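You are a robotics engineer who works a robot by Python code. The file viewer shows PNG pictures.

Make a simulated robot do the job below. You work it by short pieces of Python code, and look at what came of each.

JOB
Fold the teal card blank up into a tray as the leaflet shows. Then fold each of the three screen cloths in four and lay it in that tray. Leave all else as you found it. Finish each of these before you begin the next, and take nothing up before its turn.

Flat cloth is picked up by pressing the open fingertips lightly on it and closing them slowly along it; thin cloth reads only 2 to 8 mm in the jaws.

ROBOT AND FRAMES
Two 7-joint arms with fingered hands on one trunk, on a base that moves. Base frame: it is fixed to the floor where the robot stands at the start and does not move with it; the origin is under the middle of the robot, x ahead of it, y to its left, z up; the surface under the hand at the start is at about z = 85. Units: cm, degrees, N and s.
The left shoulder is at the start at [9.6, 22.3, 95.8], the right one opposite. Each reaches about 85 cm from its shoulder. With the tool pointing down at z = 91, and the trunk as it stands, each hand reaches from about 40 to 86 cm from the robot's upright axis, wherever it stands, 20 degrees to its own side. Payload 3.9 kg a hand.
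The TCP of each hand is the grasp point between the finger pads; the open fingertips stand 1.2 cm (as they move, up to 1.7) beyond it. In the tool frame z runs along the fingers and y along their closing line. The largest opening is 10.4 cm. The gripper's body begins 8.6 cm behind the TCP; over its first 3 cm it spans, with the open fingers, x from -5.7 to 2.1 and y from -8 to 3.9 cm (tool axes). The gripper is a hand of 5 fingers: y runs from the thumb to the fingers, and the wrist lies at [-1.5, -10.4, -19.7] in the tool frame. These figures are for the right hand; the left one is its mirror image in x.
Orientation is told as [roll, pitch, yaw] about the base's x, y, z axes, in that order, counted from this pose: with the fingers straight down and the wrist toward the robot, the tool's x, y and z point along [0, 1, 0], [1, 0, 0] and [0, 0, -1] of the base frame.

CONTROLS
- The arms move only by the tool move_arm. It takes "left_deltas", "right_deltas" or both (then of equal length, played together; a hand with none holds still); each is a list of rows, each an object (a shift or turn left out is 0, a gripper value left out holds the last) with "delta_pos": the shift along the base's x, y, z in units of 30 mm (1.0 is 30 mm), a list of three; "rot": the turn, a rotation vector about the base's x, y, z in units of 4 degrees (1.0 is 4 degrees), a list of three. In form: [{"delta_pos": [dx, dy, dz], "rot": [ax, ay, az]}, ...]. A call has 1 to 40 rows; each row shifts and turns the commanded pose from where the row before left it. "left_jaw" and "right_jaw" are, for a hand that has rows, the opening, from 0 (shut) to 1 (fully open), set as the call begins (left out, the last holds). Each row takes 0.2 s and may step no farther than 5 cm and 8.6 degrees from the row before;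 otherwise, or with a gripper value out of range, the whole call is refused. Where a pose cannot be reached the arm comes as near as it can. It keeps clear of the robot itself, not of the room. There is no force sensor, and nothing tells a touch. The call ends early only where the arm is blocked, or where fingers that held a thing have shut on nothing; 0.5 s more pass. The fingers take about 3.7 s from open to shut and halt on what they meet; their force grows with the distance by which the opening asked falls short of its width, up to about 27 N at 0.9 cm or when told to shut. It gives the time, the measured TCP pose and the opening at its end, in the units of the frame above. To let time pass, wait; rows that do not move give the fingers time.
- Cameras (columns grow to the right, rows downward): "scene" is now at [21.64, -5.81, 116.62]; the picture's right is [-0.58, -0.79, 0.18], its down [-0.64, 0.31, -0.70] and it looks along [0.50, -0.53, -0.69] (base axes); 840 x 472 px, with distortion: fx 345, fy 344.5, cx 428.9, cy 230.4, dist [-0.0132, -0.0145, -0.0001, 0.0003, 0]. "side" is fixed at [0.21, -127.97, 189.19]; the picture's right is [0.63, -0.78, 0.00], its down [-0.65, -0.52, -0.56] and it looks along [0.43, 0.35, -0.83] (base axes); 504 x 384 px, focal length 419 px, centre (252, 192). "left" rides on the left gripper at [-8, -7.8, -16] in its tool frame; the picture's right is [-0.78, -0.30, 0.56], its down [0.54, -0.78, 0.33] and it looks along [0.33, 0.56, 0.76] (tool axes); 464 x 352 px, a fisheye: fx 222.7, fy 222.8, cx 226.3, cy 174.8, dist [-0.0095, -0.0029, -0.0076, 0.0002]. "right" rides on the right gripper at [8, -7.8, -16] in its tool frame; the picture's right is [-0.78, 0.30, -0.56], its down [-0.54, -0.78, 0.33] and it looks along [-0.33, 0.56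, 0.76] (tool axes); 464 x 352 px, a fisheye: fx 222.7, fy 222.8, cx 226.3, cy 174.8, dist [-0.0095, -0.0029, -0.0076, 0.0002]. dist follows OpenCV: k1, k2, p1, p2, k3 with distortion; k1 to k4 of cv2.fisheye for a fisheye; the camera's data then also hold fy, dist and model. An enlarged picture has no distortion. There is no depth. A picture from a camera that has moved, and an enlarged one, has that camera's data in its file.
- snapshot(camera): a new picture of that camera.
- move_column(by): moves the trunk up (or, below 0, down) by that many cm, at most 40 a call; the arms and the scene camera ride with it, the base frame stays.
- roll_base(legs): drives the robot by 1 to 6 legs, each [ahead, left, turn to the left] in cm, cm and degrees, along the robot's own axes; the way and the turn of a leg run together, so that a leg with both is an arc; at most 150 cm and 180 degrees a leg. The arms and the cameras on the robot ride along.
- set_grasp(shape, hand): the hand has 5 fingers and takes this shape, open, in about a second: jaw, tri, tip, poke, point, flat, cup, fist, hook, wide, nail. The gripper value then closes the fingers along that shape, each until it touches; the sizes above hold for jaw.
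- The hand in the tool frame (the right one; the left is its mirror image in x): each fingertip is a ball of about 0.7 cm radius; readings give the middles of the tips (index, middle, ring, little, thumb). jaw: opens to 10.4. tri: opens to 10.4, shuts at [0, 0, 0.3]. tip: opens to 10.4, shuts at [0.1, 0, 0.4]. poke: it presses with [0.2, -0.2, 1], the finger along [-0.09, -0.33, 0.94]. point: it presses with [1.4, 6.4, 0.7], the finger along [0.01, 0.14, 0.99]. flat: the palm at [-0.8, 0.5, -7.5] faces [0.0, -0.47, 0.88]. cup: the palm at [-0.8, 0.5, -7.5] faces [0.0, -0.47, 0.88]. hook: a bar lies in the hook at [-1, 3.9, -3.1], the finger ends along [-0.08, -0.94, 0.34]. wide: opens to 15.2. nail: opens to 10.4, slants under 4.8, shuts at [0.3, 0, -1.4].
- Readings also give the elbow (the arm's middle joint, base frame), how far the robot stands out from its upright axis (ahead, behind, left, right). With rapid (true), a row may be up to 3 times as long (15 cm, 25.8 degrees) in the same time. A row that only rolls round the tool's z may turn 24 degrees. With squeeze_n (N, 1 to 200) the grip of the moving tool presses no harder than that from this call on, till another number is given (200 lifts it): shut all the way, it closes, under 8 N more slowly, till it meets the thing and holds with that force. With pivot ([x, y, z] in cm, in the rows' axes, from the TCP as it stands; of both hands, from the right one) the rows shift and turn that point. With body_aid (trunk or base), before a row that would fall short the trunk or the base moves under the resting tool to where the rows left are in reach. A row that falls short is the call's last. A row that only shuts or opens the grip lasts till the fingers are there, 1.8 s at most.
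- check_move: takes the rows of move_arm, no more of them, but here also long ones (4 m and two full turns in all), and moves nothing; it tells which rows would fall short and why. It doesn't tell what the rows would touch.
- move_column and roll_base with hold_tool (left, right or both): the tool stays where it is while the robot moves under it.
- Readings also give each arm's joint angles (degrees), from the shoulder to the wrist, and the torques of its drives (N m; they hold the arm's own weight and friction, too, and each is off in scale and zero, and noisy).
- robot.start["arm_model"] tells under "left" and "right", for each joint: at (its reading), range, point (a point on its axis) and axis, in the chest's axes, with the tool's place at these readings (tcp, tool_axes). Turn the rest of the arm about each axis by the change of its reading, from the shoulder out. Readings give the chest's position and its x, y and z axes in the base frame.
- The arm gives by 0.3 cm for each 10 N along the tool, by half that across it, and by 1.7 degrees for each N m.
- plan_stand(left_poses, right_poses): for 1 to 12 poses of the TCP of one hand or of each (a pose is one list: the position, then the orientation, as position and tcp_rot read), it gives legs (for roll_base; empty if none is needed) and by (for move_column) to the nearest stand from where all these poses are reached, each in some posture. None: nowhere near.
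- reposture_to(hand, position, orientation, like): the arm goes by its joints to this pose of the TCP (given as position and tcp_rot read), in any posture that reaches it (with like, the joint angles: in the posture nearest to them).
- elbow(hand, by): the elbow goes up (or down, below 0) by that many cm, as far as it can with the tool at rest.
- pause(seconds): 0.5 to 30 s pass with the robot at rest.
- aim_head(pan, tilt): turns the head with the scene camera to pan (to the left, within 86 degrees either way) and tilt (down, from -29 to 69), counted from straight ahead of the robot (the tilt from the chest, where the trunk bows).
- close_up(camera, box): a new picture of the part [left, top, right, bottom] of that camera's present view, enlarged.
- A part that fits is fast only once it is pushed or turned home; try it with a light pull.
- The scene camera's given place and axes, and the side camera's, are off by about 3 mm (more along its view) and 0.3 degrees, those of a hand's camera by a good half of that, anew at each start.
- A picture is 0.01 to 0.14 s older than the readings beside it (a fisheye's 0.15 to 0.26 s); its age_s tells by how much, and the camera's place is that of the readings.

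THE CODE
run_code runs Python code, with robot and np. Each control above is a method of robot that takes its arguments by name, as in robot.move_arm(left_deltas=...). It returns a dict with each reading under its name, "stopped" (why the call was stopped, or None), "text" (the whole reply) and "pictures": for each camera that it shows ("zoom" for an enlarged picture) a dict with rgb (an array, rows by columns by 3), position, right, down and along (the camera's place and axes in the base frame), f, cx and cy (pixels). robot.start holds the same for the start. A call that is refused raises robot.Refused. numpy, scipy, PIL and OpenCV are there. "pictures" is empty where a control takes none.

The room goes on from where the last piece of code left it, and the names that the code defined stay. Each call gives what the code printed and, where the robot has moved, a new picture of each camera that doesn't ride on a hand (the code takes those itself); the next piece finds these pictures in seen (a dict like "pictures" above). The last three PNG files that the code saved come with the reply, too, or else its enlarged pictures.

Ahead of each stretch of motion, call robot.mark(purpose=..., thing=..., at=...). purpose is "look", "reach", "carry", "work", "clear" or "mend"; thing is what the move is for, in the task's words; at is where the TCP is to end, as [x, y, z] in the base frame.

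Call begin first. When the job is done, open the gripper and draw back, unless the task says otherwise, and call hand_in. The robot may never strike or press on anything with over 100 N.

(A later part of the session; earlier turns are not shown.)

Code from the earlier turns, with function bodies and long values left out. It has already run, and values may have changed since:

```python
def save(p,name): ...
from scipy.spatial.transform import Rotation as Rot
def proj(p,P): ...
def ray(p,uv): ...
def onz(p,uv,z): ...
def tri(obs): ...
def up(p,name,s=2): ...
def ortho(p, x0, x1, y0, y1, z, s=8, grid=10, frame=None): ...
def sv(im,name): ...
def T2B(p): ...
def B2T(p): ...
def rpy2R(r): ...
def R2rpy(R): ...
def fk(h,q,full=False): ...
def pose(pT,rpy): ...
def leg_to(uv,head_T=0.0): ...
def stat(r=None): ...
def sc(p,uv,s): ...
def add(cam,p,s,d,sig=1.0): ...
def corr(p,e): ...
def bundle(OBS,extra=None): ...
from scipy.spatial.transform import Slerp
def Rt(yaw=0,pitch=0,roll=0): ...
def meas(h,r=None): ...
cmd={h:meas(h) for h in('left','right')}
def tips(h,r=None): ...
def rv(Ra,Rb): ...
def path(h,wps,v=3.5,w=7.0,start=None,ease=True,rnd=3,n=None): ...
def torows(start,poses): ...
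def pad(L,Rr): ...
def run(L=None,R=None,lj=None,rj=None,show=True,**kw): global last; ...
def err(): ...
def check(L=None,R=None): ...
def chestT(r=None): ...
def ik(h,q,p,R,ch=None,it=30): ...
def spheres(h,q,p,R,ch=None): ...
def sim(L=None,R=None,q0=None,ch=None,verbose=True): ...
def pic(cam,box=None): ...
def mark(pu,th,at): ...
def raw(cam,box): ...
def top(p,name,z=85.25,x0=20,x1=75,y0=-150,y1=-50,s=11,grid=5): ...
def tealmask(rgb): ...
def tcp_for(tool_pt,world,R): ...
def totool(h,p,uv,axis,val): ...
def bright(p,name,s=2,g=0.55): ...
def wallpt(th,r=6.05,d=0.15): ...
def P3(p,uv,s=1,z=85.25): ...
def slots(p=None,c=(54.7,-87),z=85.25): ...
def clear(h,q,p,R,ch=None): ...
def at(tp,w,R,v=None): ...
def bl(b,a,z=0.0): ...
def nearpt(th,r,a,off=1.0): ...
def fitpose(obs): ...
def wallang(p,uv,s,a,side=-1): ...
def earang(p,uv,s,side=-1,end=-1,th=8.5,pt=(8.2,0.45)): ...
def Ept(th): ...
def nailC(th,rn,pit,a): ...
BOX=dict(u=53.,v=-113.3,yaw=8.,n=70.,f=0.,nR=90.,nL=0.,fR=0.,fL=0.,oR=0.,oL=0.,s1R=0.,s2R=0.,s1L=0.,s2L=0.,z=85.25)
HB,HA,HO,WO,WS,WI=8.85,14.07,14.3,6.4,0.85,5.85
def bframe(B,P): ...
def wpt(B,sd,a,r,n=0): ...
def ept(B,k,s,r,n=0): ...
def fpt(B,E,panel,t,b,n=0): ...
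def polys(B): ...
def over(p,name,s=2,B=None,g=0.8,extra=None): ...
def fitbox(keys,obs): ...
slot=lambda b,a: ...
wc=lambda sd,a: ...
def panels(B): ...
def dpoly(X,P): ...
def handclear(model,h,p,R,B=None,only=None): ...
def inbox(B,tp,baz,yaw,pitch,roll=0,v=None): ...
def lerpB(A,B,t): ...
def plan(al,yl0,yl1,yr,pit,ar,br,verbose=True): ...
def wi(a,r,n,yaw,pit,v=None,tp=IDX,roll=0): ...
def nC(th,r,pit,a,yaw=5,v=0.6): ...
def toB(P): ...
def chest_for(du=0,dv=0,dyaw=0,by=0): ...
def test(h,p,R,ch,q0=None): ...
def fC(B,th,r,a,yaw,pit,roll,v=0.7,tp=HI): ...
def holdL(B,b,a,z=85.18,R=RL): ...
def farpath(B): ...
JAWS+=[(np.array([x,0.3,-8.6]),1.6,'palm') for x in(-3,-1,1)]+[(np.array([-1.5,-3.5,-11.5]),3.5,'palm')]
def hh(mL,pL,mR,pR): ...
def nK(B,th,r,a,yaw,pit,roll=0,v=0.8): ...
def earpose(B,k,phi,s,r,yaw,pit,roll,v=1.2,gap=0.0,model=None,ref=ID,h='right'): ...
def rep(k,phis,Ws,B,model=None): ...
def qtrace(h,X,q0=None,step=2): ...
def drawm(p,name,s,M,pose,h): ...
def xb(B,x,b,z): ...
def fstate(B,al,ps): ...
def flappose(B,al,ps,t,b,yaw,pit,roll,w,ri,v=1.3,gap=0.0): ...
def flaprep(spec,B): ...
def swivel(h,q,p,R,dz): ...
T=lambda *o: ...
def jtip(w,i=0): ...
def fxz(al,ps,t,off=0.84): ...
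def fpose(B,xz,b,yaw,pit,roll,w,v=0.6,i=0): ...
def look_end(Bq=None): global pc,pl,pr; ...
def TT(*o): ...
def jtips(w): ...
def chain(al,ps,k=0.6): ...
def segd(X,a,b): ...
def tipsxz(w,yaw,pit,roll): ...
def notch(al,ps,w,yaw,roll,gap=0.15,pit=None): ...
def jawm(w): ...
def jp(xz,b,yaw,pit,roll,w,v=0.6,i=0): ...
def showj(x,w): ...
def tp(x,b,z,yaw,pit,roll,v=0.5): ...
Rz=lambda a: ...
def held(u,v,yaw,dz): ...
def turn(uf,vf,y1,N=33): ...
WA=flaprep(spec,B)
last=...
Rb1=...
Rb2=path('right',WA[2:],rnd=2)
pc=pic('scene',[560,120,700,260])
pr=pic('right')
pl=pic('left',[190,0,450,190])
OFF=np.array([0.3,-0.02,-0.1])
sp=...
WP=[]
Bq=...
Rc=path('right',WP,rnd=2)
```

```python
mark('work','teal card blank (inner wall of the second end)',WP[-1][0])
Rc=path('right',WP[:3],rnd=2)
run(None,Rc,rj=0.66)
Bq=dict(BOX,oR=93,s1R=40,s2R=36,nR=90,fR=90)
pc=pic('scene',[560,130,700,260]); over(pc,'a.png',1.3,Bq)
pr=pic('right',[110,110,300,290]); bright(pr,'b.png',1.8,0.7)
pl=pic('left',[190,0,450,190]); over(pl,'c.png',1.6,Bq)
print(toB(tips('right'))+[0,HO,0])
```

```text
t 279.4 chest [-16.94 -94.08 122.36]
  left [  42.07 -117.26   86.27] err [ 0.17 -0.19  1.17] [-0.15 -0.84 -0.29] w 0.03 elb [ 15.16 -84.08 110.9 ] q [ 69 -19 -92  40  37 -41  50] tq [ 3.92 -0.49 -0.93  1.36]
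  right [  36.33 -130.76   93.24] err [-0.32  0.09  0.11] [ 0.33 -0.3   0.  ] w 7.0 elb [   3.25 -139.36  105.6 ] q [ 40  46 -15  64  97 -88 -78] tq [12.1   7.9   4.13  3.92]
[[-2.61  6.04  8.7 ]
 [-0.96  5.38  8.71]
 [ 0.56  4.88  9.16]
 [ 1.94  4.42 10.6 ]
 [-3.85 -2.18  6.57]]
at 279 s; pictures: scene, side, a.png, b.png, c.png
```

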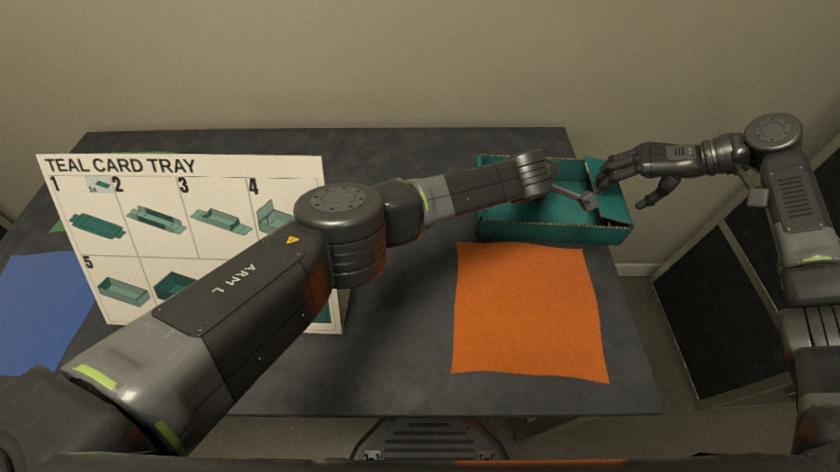

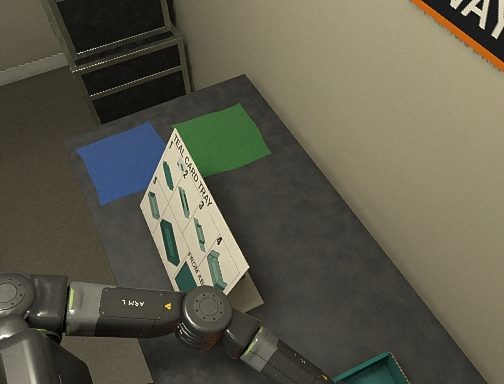

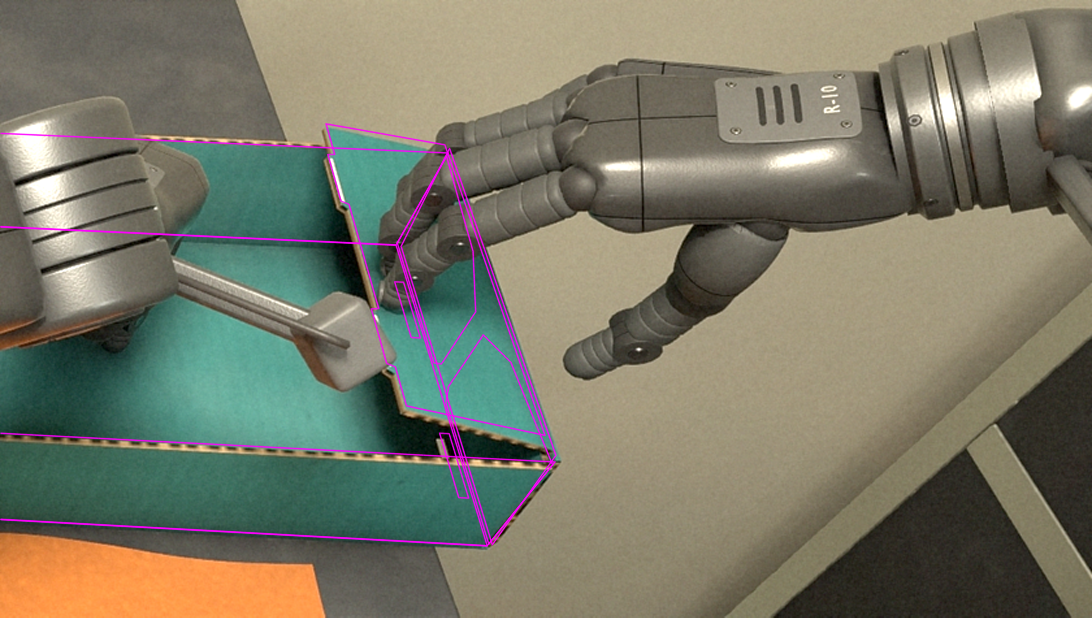

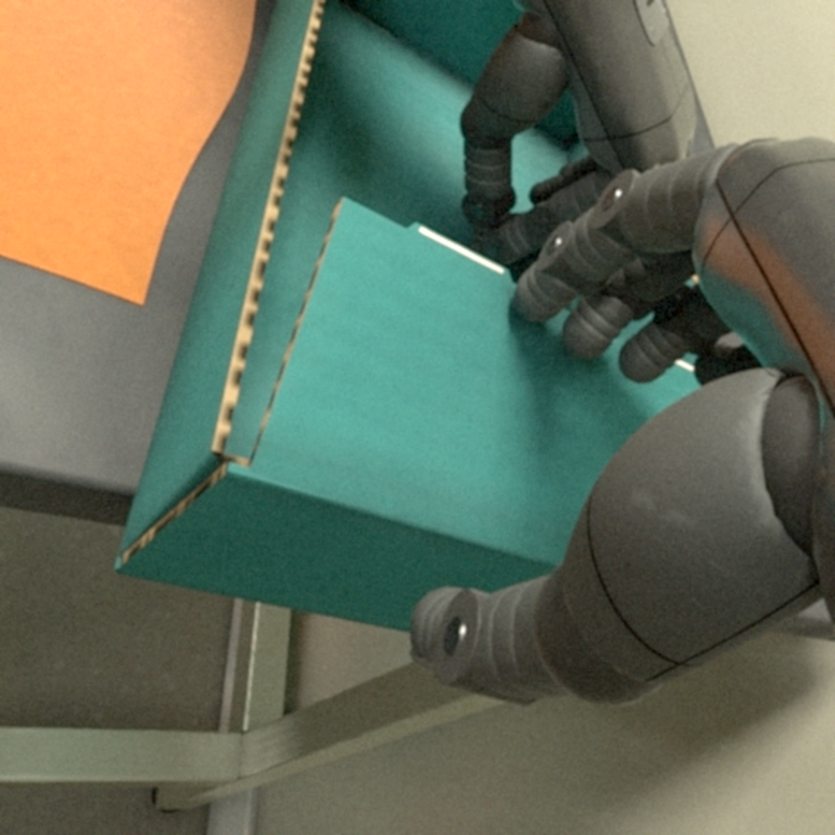

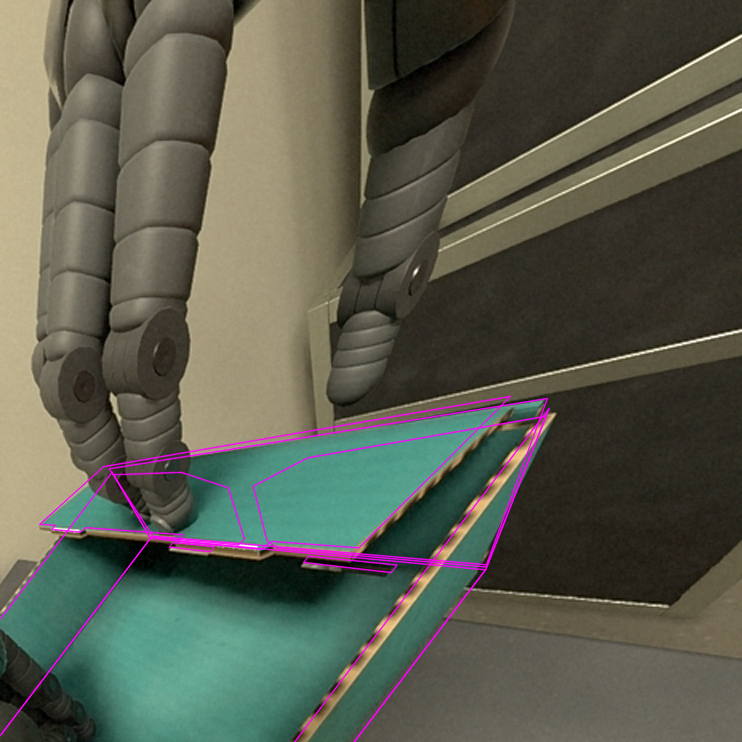

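```python
WP2=[jp((6.05,6.55),-2.2,83,9,-1,6.3,v=0.8),jp((5.8,4.8),-2.0,87,4,0,5.5,v=0.7)]
for x,w in zip(WP2,(6.3,5.5)): showj(x,w)
Rc=path('right',WP2,rnd=2); print(len(Rc))
run(None,Rc,rj=0.52)
Bq=dict(BOX,oR=92,s1R=80,s2R=38,nR=90,fR=90)
pc=pic('scene',[560,140,700,260]); over(pc,'a.png',1.3,Bq)
pr=pic('right',[110,110,300,290]); bright(pr,'b.png',1.8,0.7)
pl=pic('left',[190,20,440,200]); over(pl,'c.png',1.6,Bq)
print(toB(tips('right'))+[0,HO,0])
```

```text
[  37.57 -130.44   91.48] [[-2.2, 6.1, 6.5], [-0.5, 5.8, 6.6], [1.2, 5.6, 7.0], [2.4, 5.2, 8.3], [-2.6, -1.7, 5.4]]
[  38.08 -130.31   90.09] [[-2.0, 5.8, 4.8], [-0.3, 5.7, 4.8], [1.4, 5.6, 5.2], [2.7, 5.4, 6.5], [-1.8, -1.2, 4.4]]
6
t 281.1 chest [-16.92 -94.05 122.36]
  left [  42.11 -117.23   86.26] err [ 0.21 -0.16  1.16] [-0.23 -0.79 -0.31] w 0.26 elb [ 15.16 -84.08 110.9 ] q [ 69 -19 -92  40  37 -41  50] tq [ 4.3  -0.64 -0.72  1.7 ]
  right [  37.88 -130.18   90.21] err [-0.2   0.13  0.12] [ 0.36 -0.34  0.04] w 5.51 elb [   8.13 -136.53  107.5 ] q [ 51  40 -26  52  87 -95 -87] tq [13.73  5.54  3.25  3.65]
[[-1.92  5.81  4.79]
 [-0.24  5.89  4.78]
 [ 1.53  5.75  5.23]
 [ 3.02  5.78  6.5 ]
 [-1.67 -1.12  4.36]]
at 281 s; pictures: scene, side, a.png, b.png, c.png
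```

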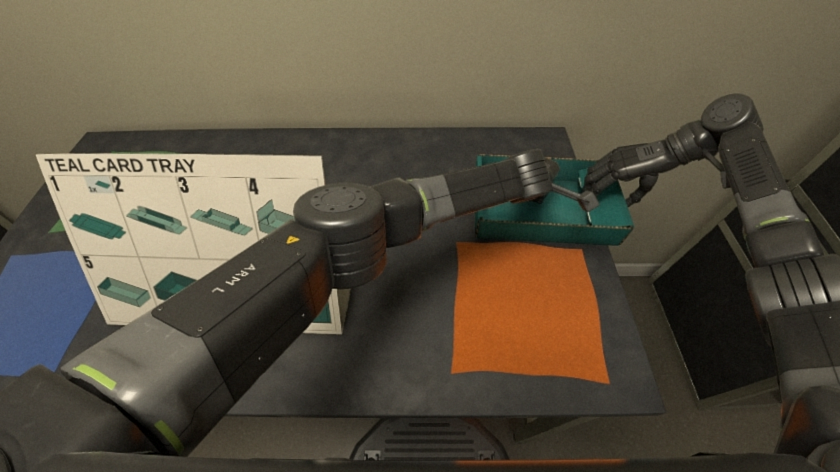

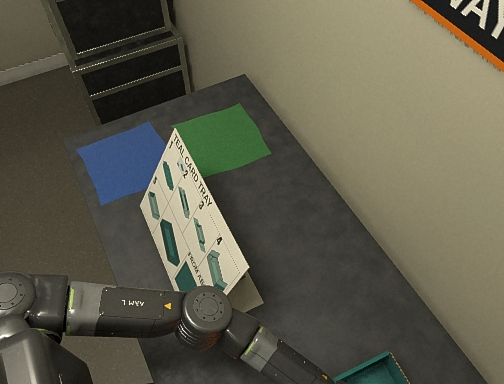

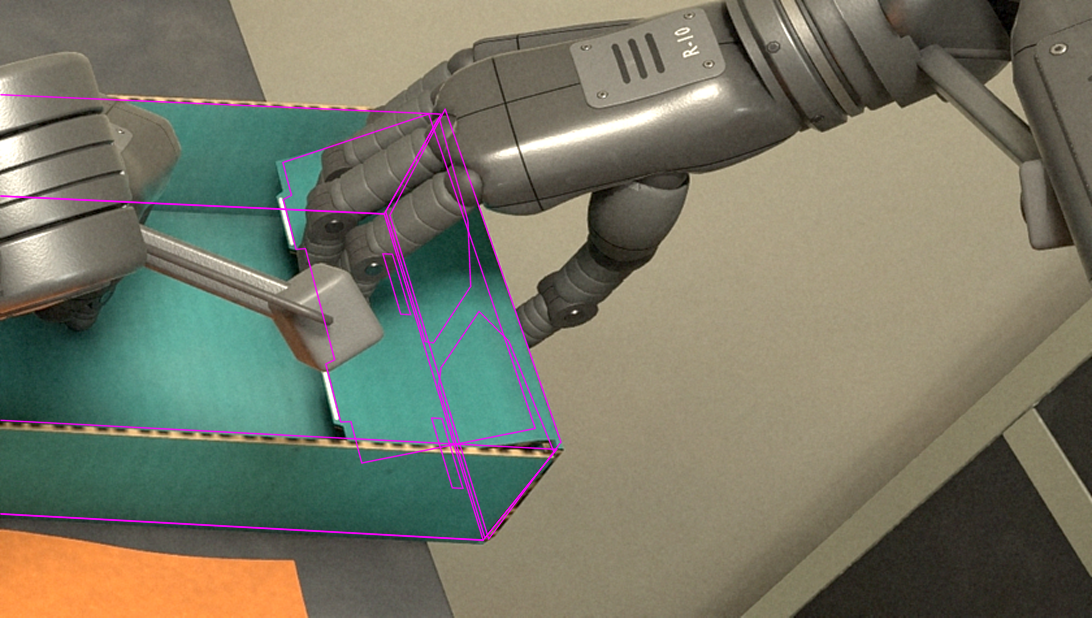

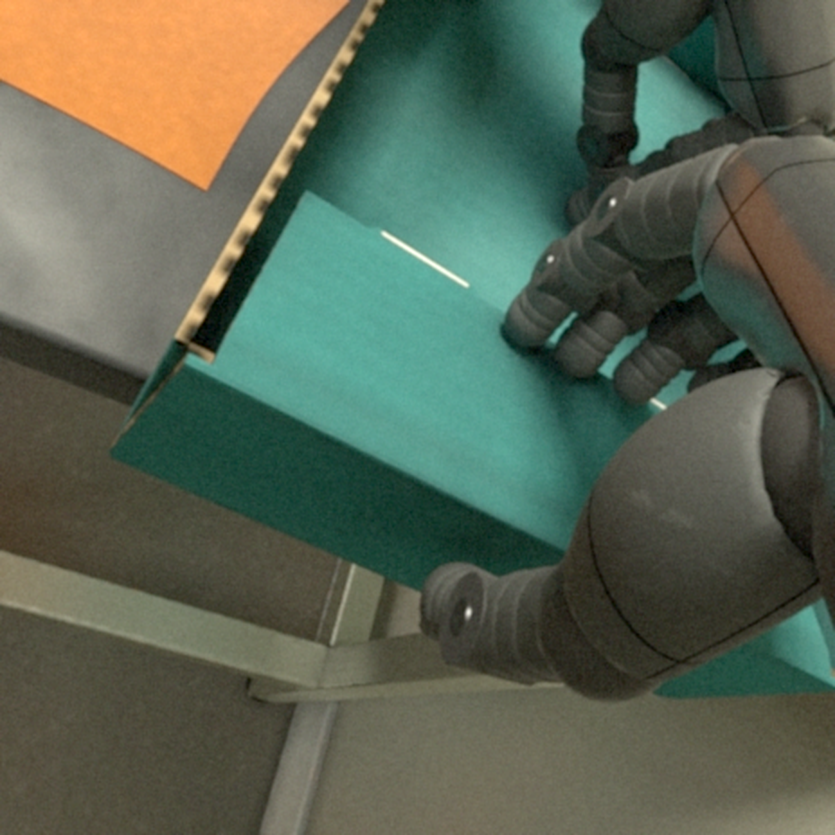

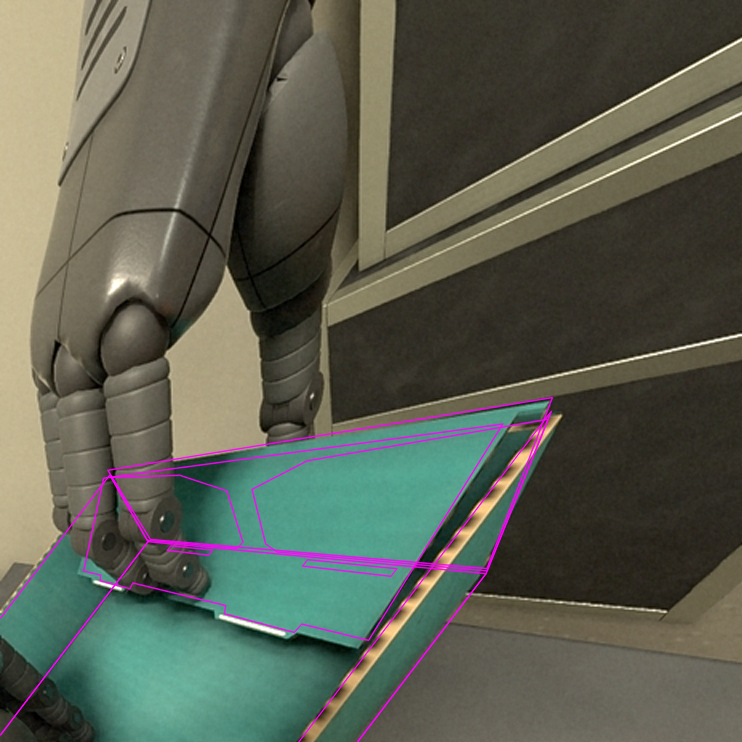

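```python
g=tp(0.55,-1.6,2.9,90,0,0)
thp=np.array([0.03,-1.7,0.32]); thw=g[0]+g[1]@thp
g2=at(thp,thw,Rt(BOX['yaw']+90,11,0))
Rc=path('right',[(g[0],g[1],0.56)],rnd=1)+[g[:2]]*1
Rc+=path('right',[g2],w=3.7,start=g[:2],rnd=1); print(len(Rc))
Rc+=[Rc[-1]]*1
run(None,Rc,rj=0.0)
Bq=dict(BOX,oR=90,s1R=90,s2R=90,nR=90,fR=90)
pc=pic('scene',[560,150,680,260]); bright(pc,'a.png',1.3,0.7)
pr=pic('right',[110,110,300,290]); bright(pr,'b.png',1.8,0.7)
pl=pic('left',[230,50,440,190]); bright(pl,'c.png',1.6,0.7)
print(toB(tips('right'))+[0,HO,0])
```

```text
9
t 283.7 chest [-16.86 -93.99 122.36]
  left [  42.13 -117.2    86.24] err [ 0.23 -0.13  1.14] [-0.32 -0.74 -0.22] w 0.34 elb [ 15.16 -84.08 110.9 ] q [ 69 -19 -92  40  37 -41  50] tq [ 4.06 -0.8  -0.61  2.23]
  right [  37.75 -131.99   88.36] err [-0.19  0.14 -0.01] [ 0.2  -0.01  0.26] w 3.66 elb [  10.18 -135.22  108.8 ] q [  56   37  -26   33   88  -99 -102] tq [15.13  6.63  2.49  3.68]
[[-2.11  3.96  3.34]
 [-0.44  4.13  3.34]
 [ 1.19  3.74  3.73]
 [ 2.77  2.73  4.77]
 [-1.45 -0.84  2.45]]
at 284 s; pictures: scene, side, a.png, b.png, c.png
```

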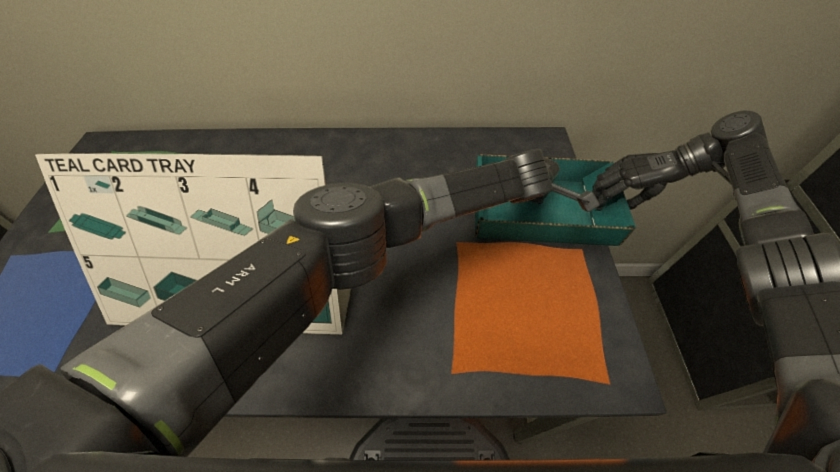

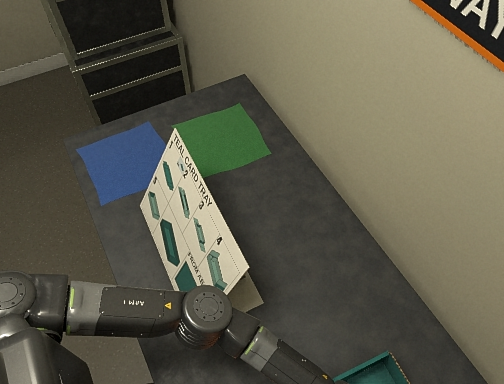

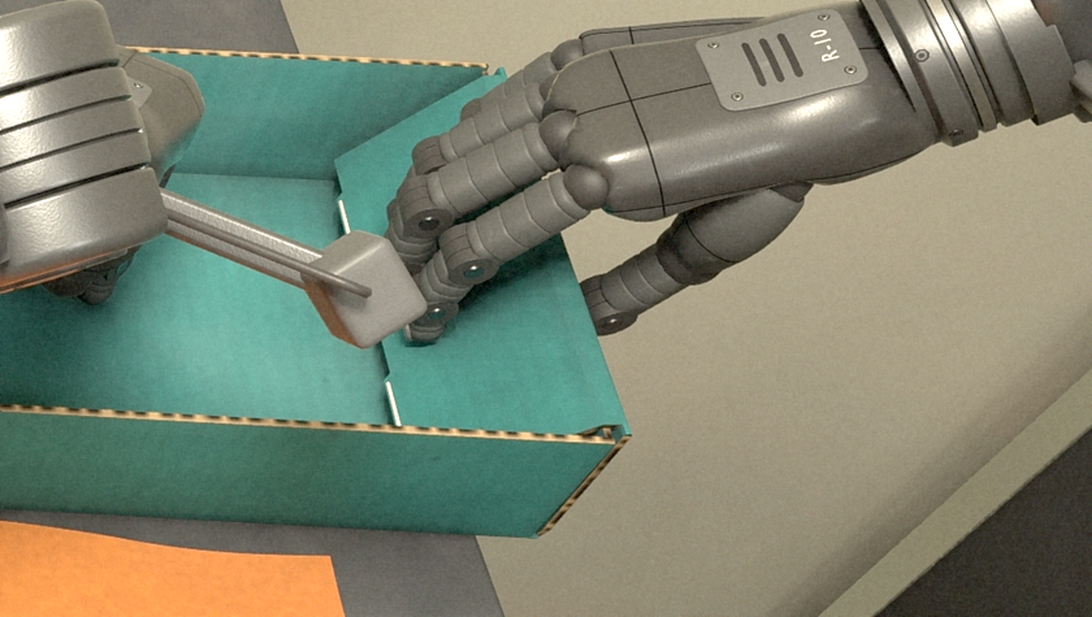

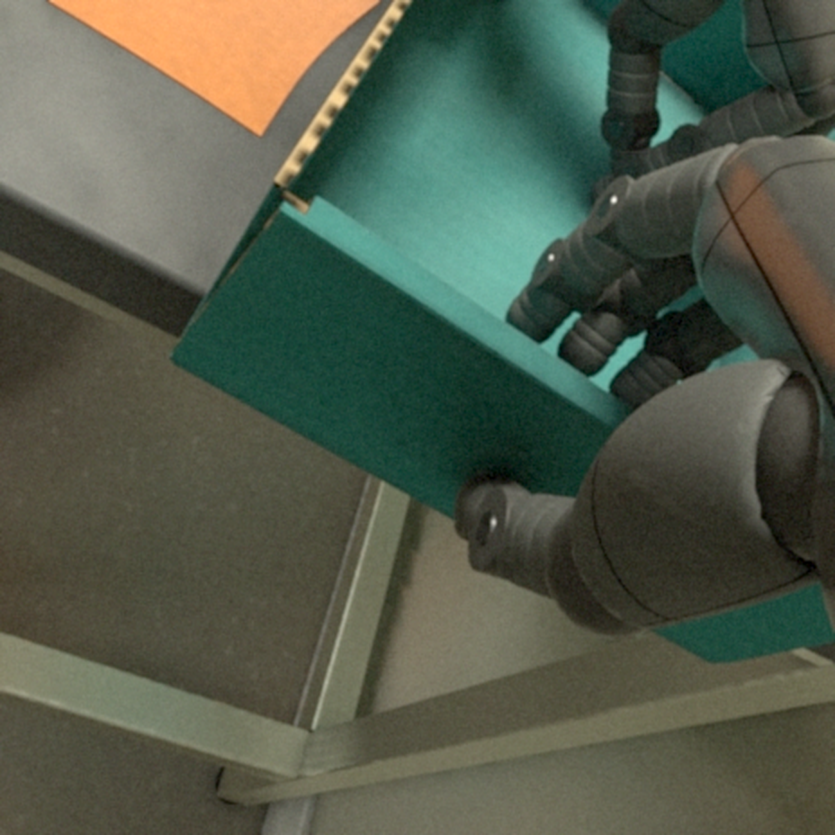

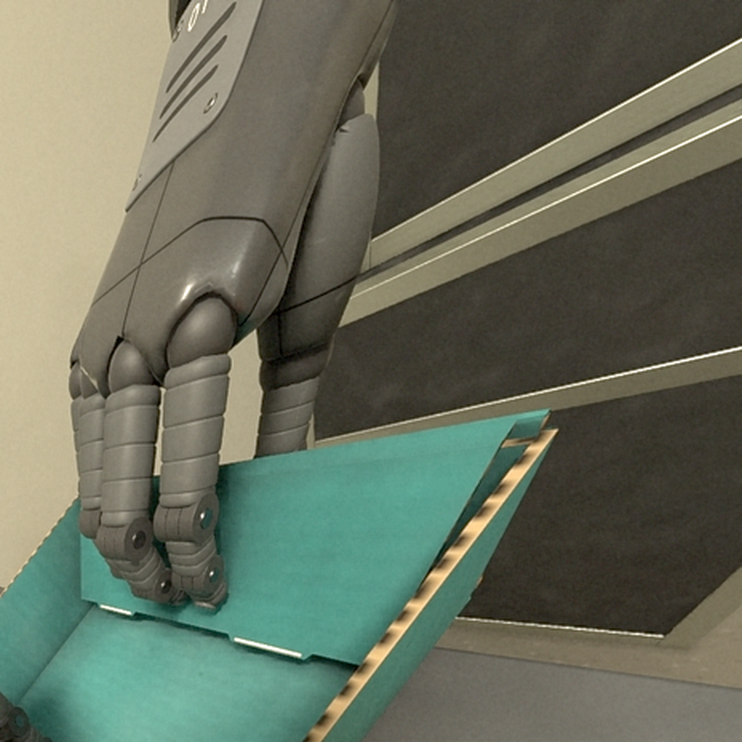

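```python
run(None,[cmd['right']]*5,rj=0.0)
pc=pic('scene',[560,150,680,260]); bright(pc,'a.png',1.3,0.7)
pl=pic('left',[230,50,440,190]); bright(pl,'c.png',1.6,0.7)
print(last['right_fingertips']); print(toB(tips('right'))+[0,HO,0])
```

```text
t 285.2 chest [-16.89 -94.08 122.36]
  left [  42.09 -117.23   86.25] err [ 0.19 -0.16  1.15] [-0.4  -0.69 -0.24] w 0.32 elb [ 15.2  -83.95 110.9 ] q [ 69 -19 -92  40  37 -41  50] tq [ 4.8  -0.7  -0.66  1.66]
  right [  37.71 -132.2    88.3 ] err [-0.23 -0.07 -0.07] [ 0.1  -0.01  0.06] w 3.16 elb [  10.09 -135.26  108.8 ] q [  56   37  -26   33   88  -99 -102] tq [16.79  4.1   2.88  4.84]
[[0.55, 2.83, 0.34], [-1.08, 2.95, 0.32], [-2.75, 2.76, -0.02], [-4.28, 3.3, -1.2], [-0.06, -1.06, 0.19]]
[[-2.08  3.21  3.26]
 [-0.45  3.33  3.3 ]
 [ 1.22  3.08  3.6 ]
 [ 2.75  3.38  4.86]
 [-1.46 -0.64  2.66]]
at 286 s; pictures: scene, side, a.png, c.png
```

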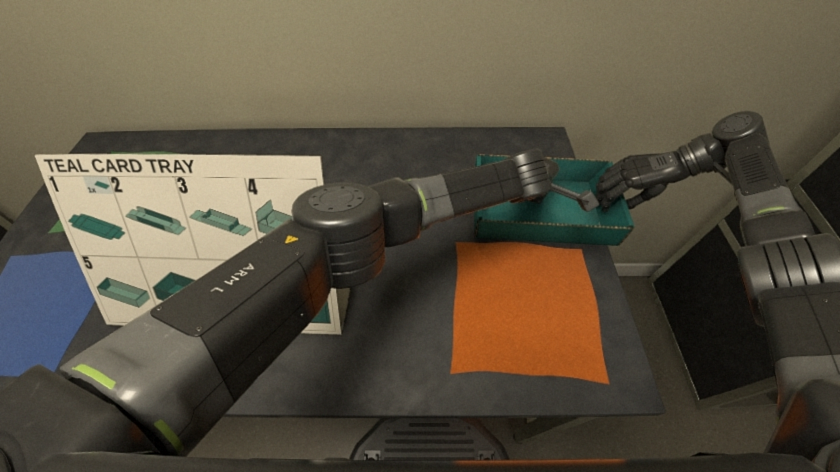

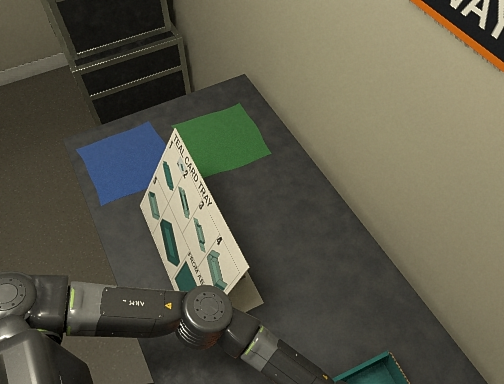

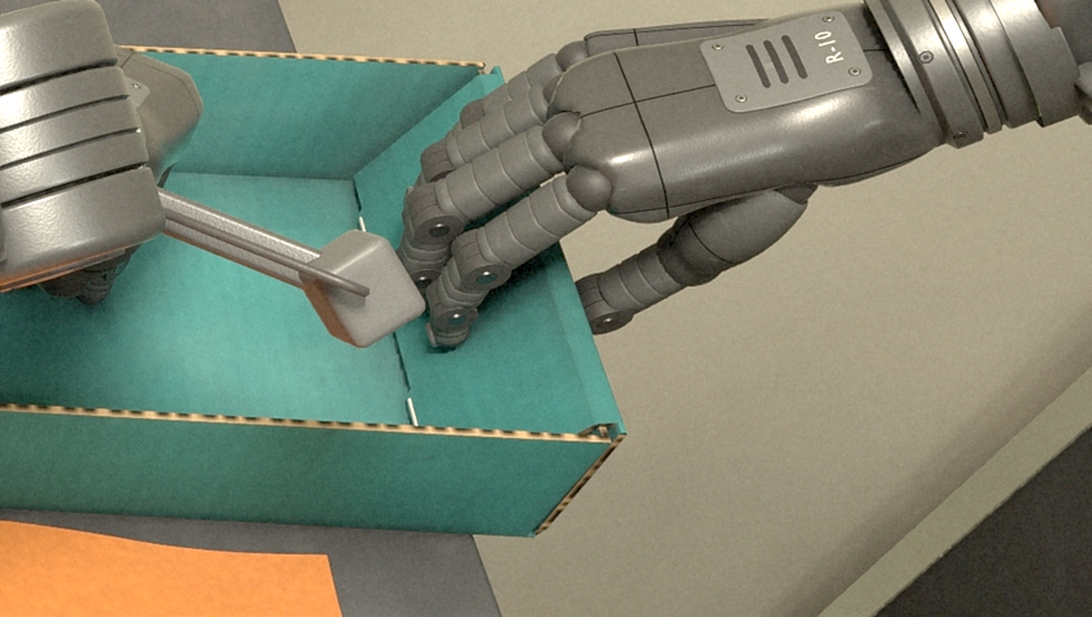

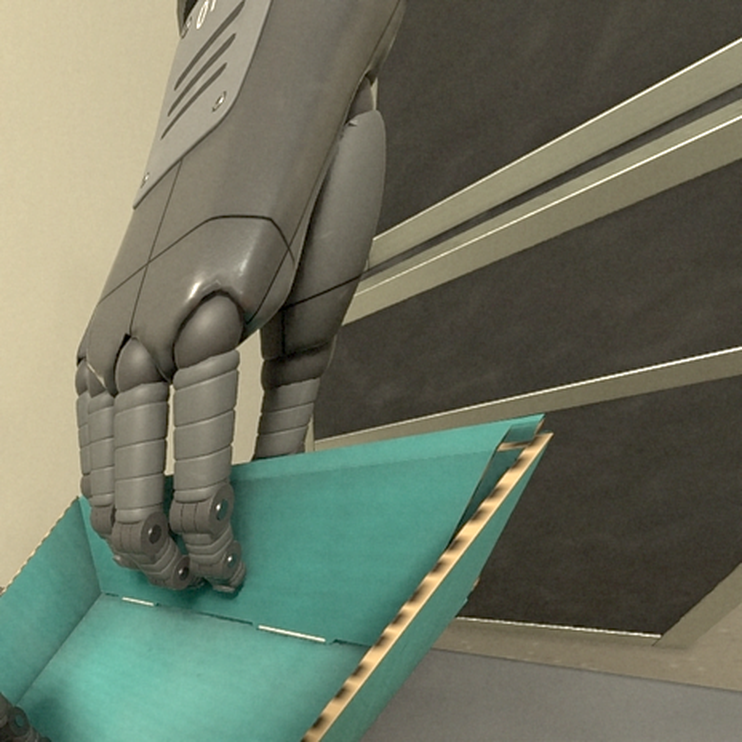

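```python
print('near tab',T((pc,(408,398),1.3),(pl,(259,626),1.6)))
print('far tab',T((pc,(360,217),1.3),(pl,(122,597),1.6)),T((pc,(364,230),1.3),(pl,(153,604),1.6)))
print('far corner',T((pc,(352,178),1.3),(pl,(100,592),1.6)))
print('spine near: inner hinge',T((pc,(596,424),1.3),(pl,(508,431),1.6)),'outer',T((pc,(626,433),1.3),(pl,(543,415),1.6)),'wall corner',T((pc,(621,439),1.3),(pl,(549,434),1.6)))
r_=robot.pause(seconds=0.5) if 0 else None
print(last['right_width'])
pr=pic('right',[110,110,300,290]); bright(pr,'b.png',1.8,0.7)
r_=robot.snapshot(camera='right'); print({k:r_[k] for k in r_ if 'width' in k or 'fingert' in k})
```

```text
near tab (array([-3.49,  3.71,  0.76]), array([0.13, 0.13]))
far tab (array([4.63, 4.2 , 1.67]), array([0.12, 0.12])) (array([-4.52,  8.94,  9.62]), array([0.71, 0.71]))
far corner (array([7.13, 3.94, 1.34]), array([0.09, 0.09]))
spine near: inner hinge (array([-8.56,  0.78,  6.36]), array([0.18, 0.18])) outer (array([-8.75, -0.23,  6.03]), array([0.06, 0.06])) wall corner (array([-8.94, -0.07,  5.76]), array([0.06, 0.06]))
3.16
{}
at 286 s; pictures: b.png
```

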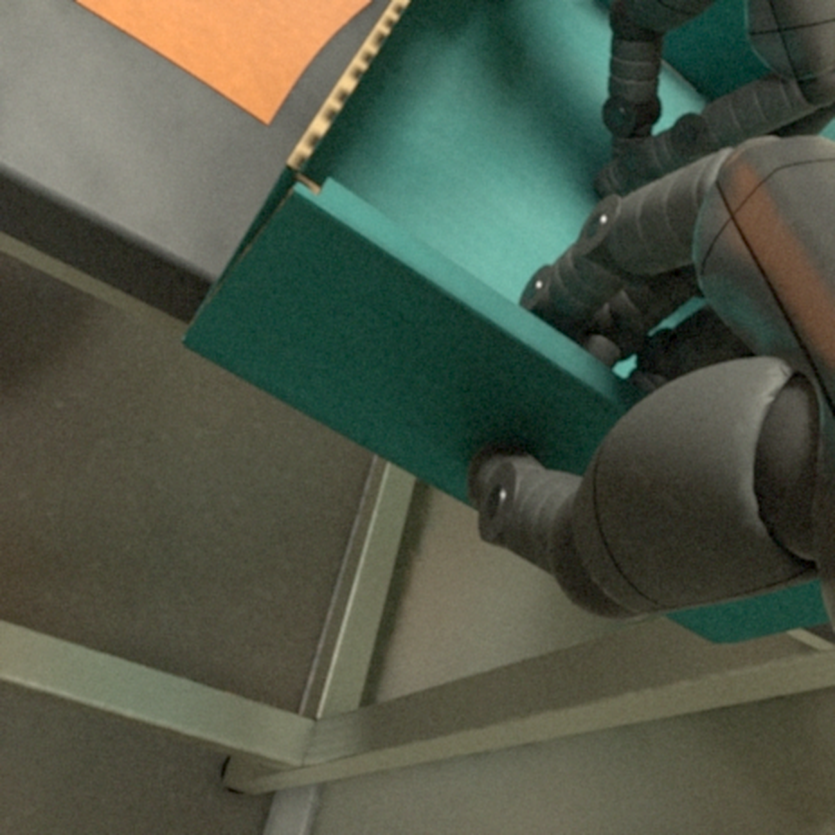

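```python
thp=np.array(last['right_fingertips'][4]); thw=cmd['right'][0]+cmd['right'][1]@thp
g3=at(thp,thw+(xb(BOX,-0.15,0,0)-xb(BOX,0,0,0)),Rt(BOX['yaw']+90,-3,0))
Rc=path('right',[g3],w=3.0,rnd=1); Rc+=[Rc[-1]]*2
run(None,Rc,rj=0.0)
pc=pic('scene',[560,150,680,260]); bright(pc,'a.png',1.3,0.7)
pl=pic('left',[230,50,440,190]); bright(pl,'c.png',1.6,0.7)
print(last['right_fingertips']); print(toB(tips('right'))+[0,HO,0])
```

```text
t 287.6 chest [-16.98 -94.07 122.36]
  left [  42.03 -117.24   86.28] err [ 0.12 -0.16  1.18] [-0.4  -0.69 -0.24] w 0.34 elb [ 15.2  -83.95 110.9 ] q [ 69 -19 -92  40  37 -41  50] tq [ 3.96 -0.64 -0.56  0.92]
  right [  37.7  -132.27   88.39] err [-0.23 -0.06  0.28] [ 0.76 -0.55  0.08] w 2.19 elb [   8.68 -136.29  107.9 ] q [ 53  40 -29  49  82 -95 -91] tq [14.18  3.02  2.54  3.46]
[[0.65, 2.15, 0.3], [-1.11, 2.37, 0.2], [-2.81, 2.08, -0.05], [-4.32, 3.48, -1.18], [0.08, -0.72, 0.28]]
[[-2.17  2.44  2.75]
 [-0.41  2.66  2.86]
 [ 1.28  2.39  3.13]
 [ 2.78  3.83  4.22]
 [-1.6  -0.43  2.89]]
at 288 s; pictures: scene, side, a.png, c.png
```

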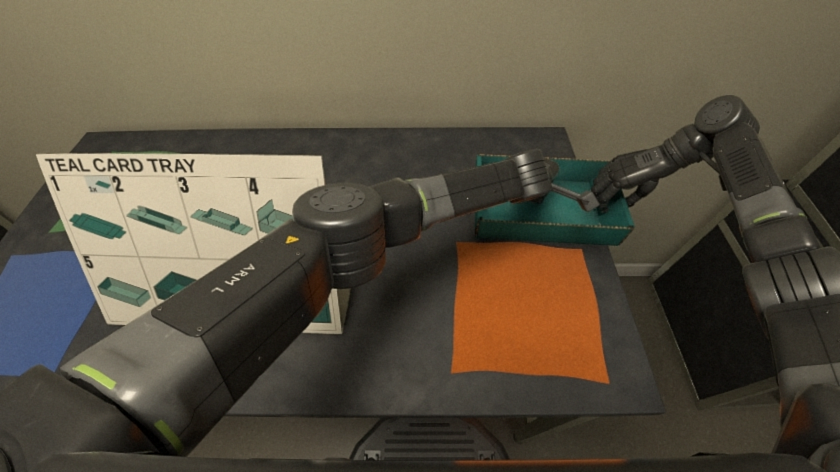

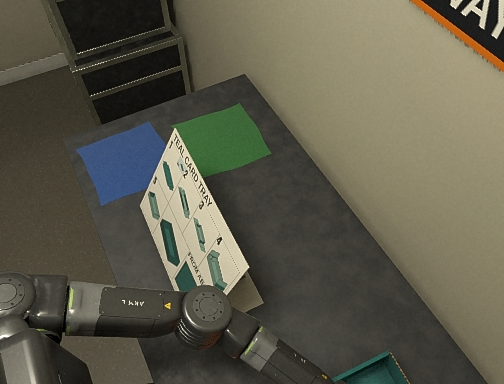

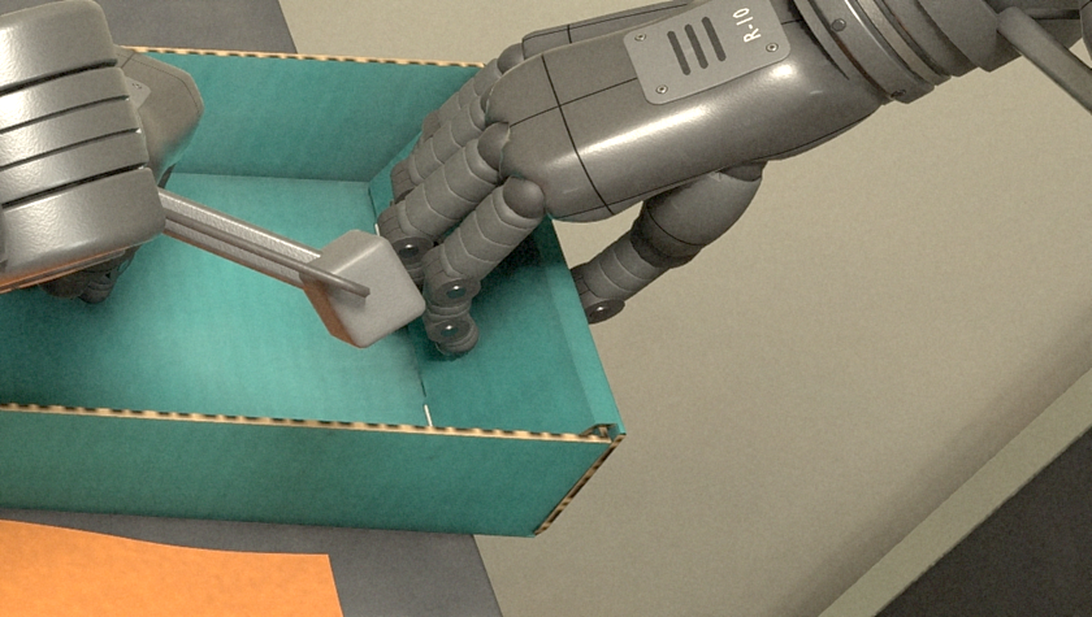

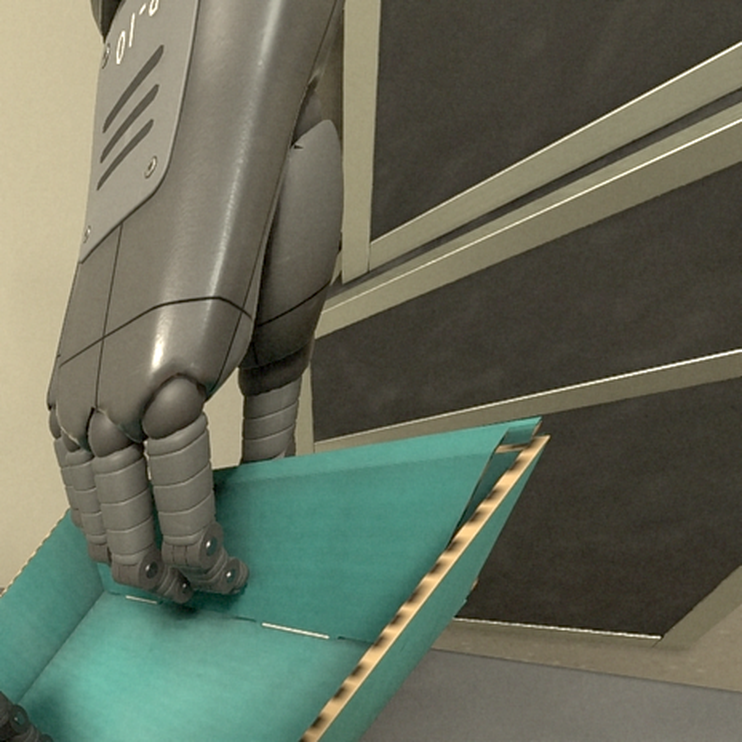

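```python
thp=np.array(last['right_fingertips'][4]); thw=cmd['right'][0]+cmd['right'][1]@thp
g3=at(thp,thw+[0,0,0.2],Rt(BOX['yaw']+90,12,0))
Rc=path('right',[g3],w=3.0,rnd=1); Rc+=[Rc[-1]]*3
run(None,Rc,rj=0.0)
pc=pic('scene',[560,150,680,260]); bright(pc,'a.png',1.3,0.7)
pl=pic('left',[230,50,440,190]); bright(pl,'c.png',1.6,0.7)
print(last['right_fingertips']); print(toB(tips('right'))+[0,HO,0])
```

```text
t 289.3 chest [-16.89 -94.14 122.36]
  left [  42.06 -117.25   86.28] err [ 0.15 -0.18  1.18] [-0.35 -0.61 -0.24] w 0.36 elb [ 15.2  -83.95 110.9 ] q [ 69 -19 -91  40  37 -41  50] tq [ 4.3  -0.25 -0.88  1.46]
  right [  37.64 -132.53   88.26] err [-0.29 -0.22 -0.24] [-0.19  0.11  0.18] w 2.14 elb [  10.45 -135.1   109.1 ] q [  57   37  -25   31   88 -100 -104] tq [18.    2.75  3.3   5.81]
[[0.56, 2.29, 0.31], [-1.13, 2.33, 0.32], [-2.84, 2.32, -0.07], [-4.32, 3.48, -1.18], [0.07, -0.67, 0.18]]
[[-2.14  2.34  3.18]
 [-0.45  2.39  3.17]
 [ 1.26  2.31  3.55]
 [ 2.74  3.22  4.87]
 [-1.64 -0.58  2.7 ]]
at 289 s; pictures: scene, side, a.png, c.png
```

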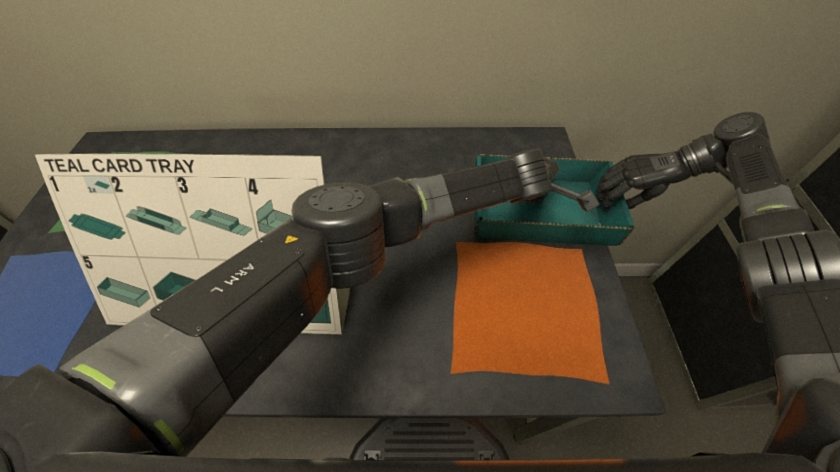

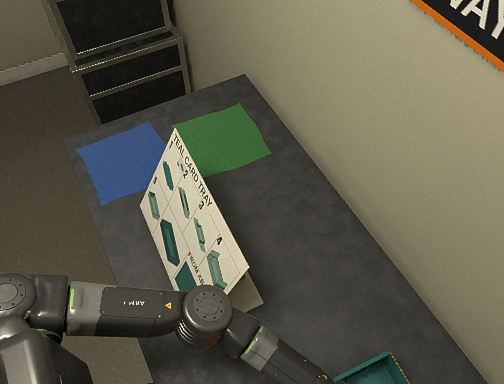

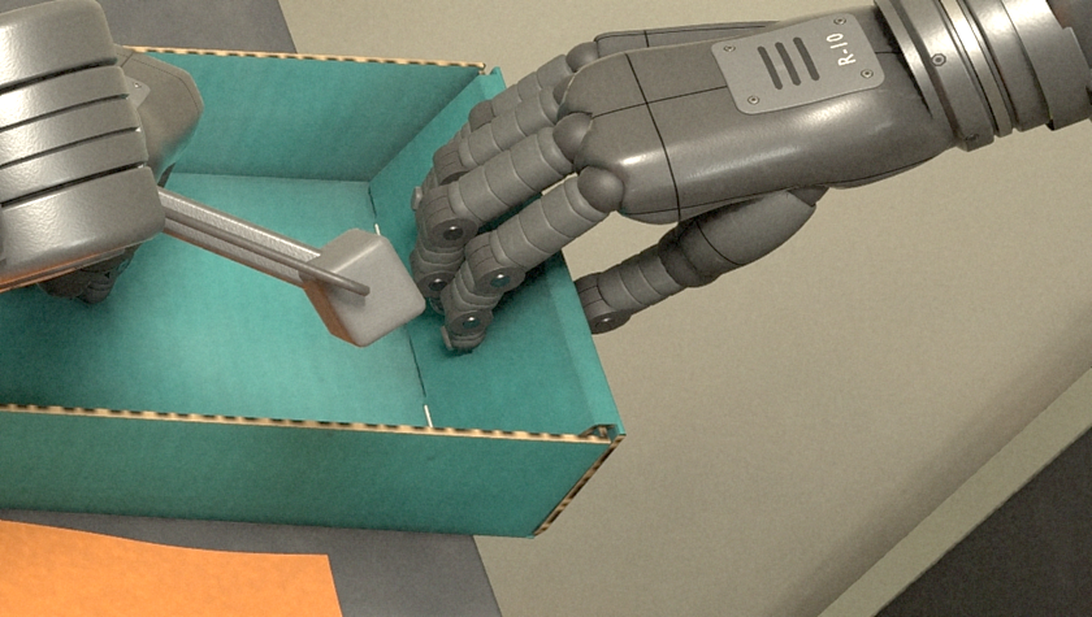

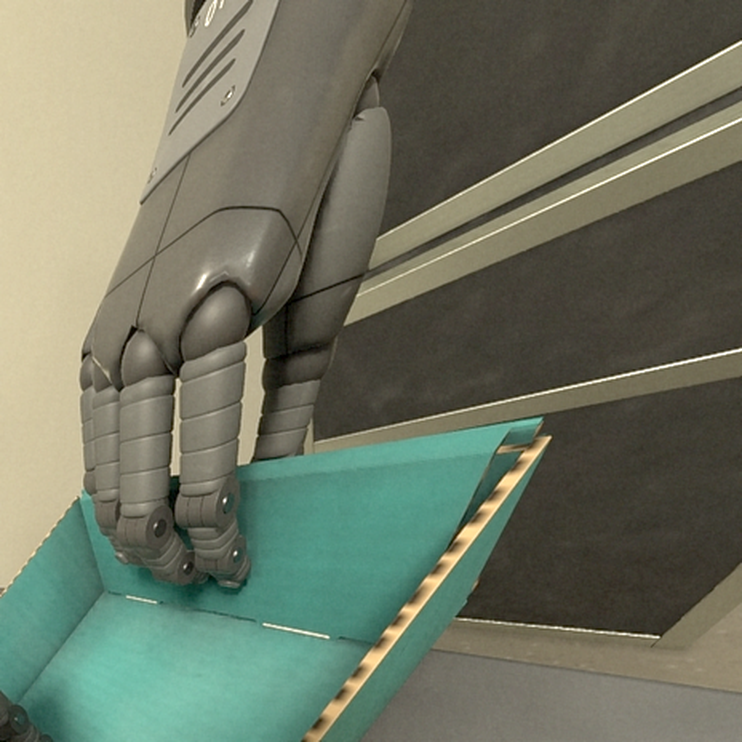

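```python
ex=xb(BOX,1,0,0)-xb(BOX,0,0,0)
p0,R0_=cmd['right']
Rc=path('right',[(p0-0.85*ex,R0_,0.3)],rnd=1); Rc+=[Rc[-1]]*3
run(None,Rc,rj=0.0)
pc=pic('scene',[560,150,680,260]); bright(pc,'a.png',1.3,0.7)
pl=pic('left',[230,50,440,190]); bright(pl,'c.png',1.6,0.7)
print(last['right_fingertips']); print(toB(tips('right'))+[0,HO,0])
```

```text
t 290.6 chest [-16.83 -93.98 122.36]
  left [  42.03 -117.31   86.28] err [ 0.12 -0.24  1.18] [-0.57 -0.59 -0.37] w 0.36 elb [ 15.15 -84.09 110.9 ] q [ 69 -19 -91  40  37 -41  50] tq [ 4.87  0.43 -1.04  0.31]
  right [  37.69 -132.79   88.26] err [-0.17  0.37 -0.24] [ 0.2  -0.01  0.56] w 2.14 elb [  10.91 -134.9   109.6 ] q [  58   36  -25   28   88 -100 -106] tq [19.84  8.93  3.54  4.24]
[[0.52, 2.43, 0.42], [-1.1, 2.47, 0.29], [-2.83, 2.4, 0.15], [-4.32, 3.48, -1.18], [0.04, -0.6, 0.26]]
[[-2.04  2.25  3.11]
 [-0.42  2.27  3.25]
 [ 1.31  2.19  3.37]
 [ 2.79  2.98  4.9 ]
 [-1.53 -0.74  2.63]]
at 291 s; pictures: scene, side, a.png, c.png
```

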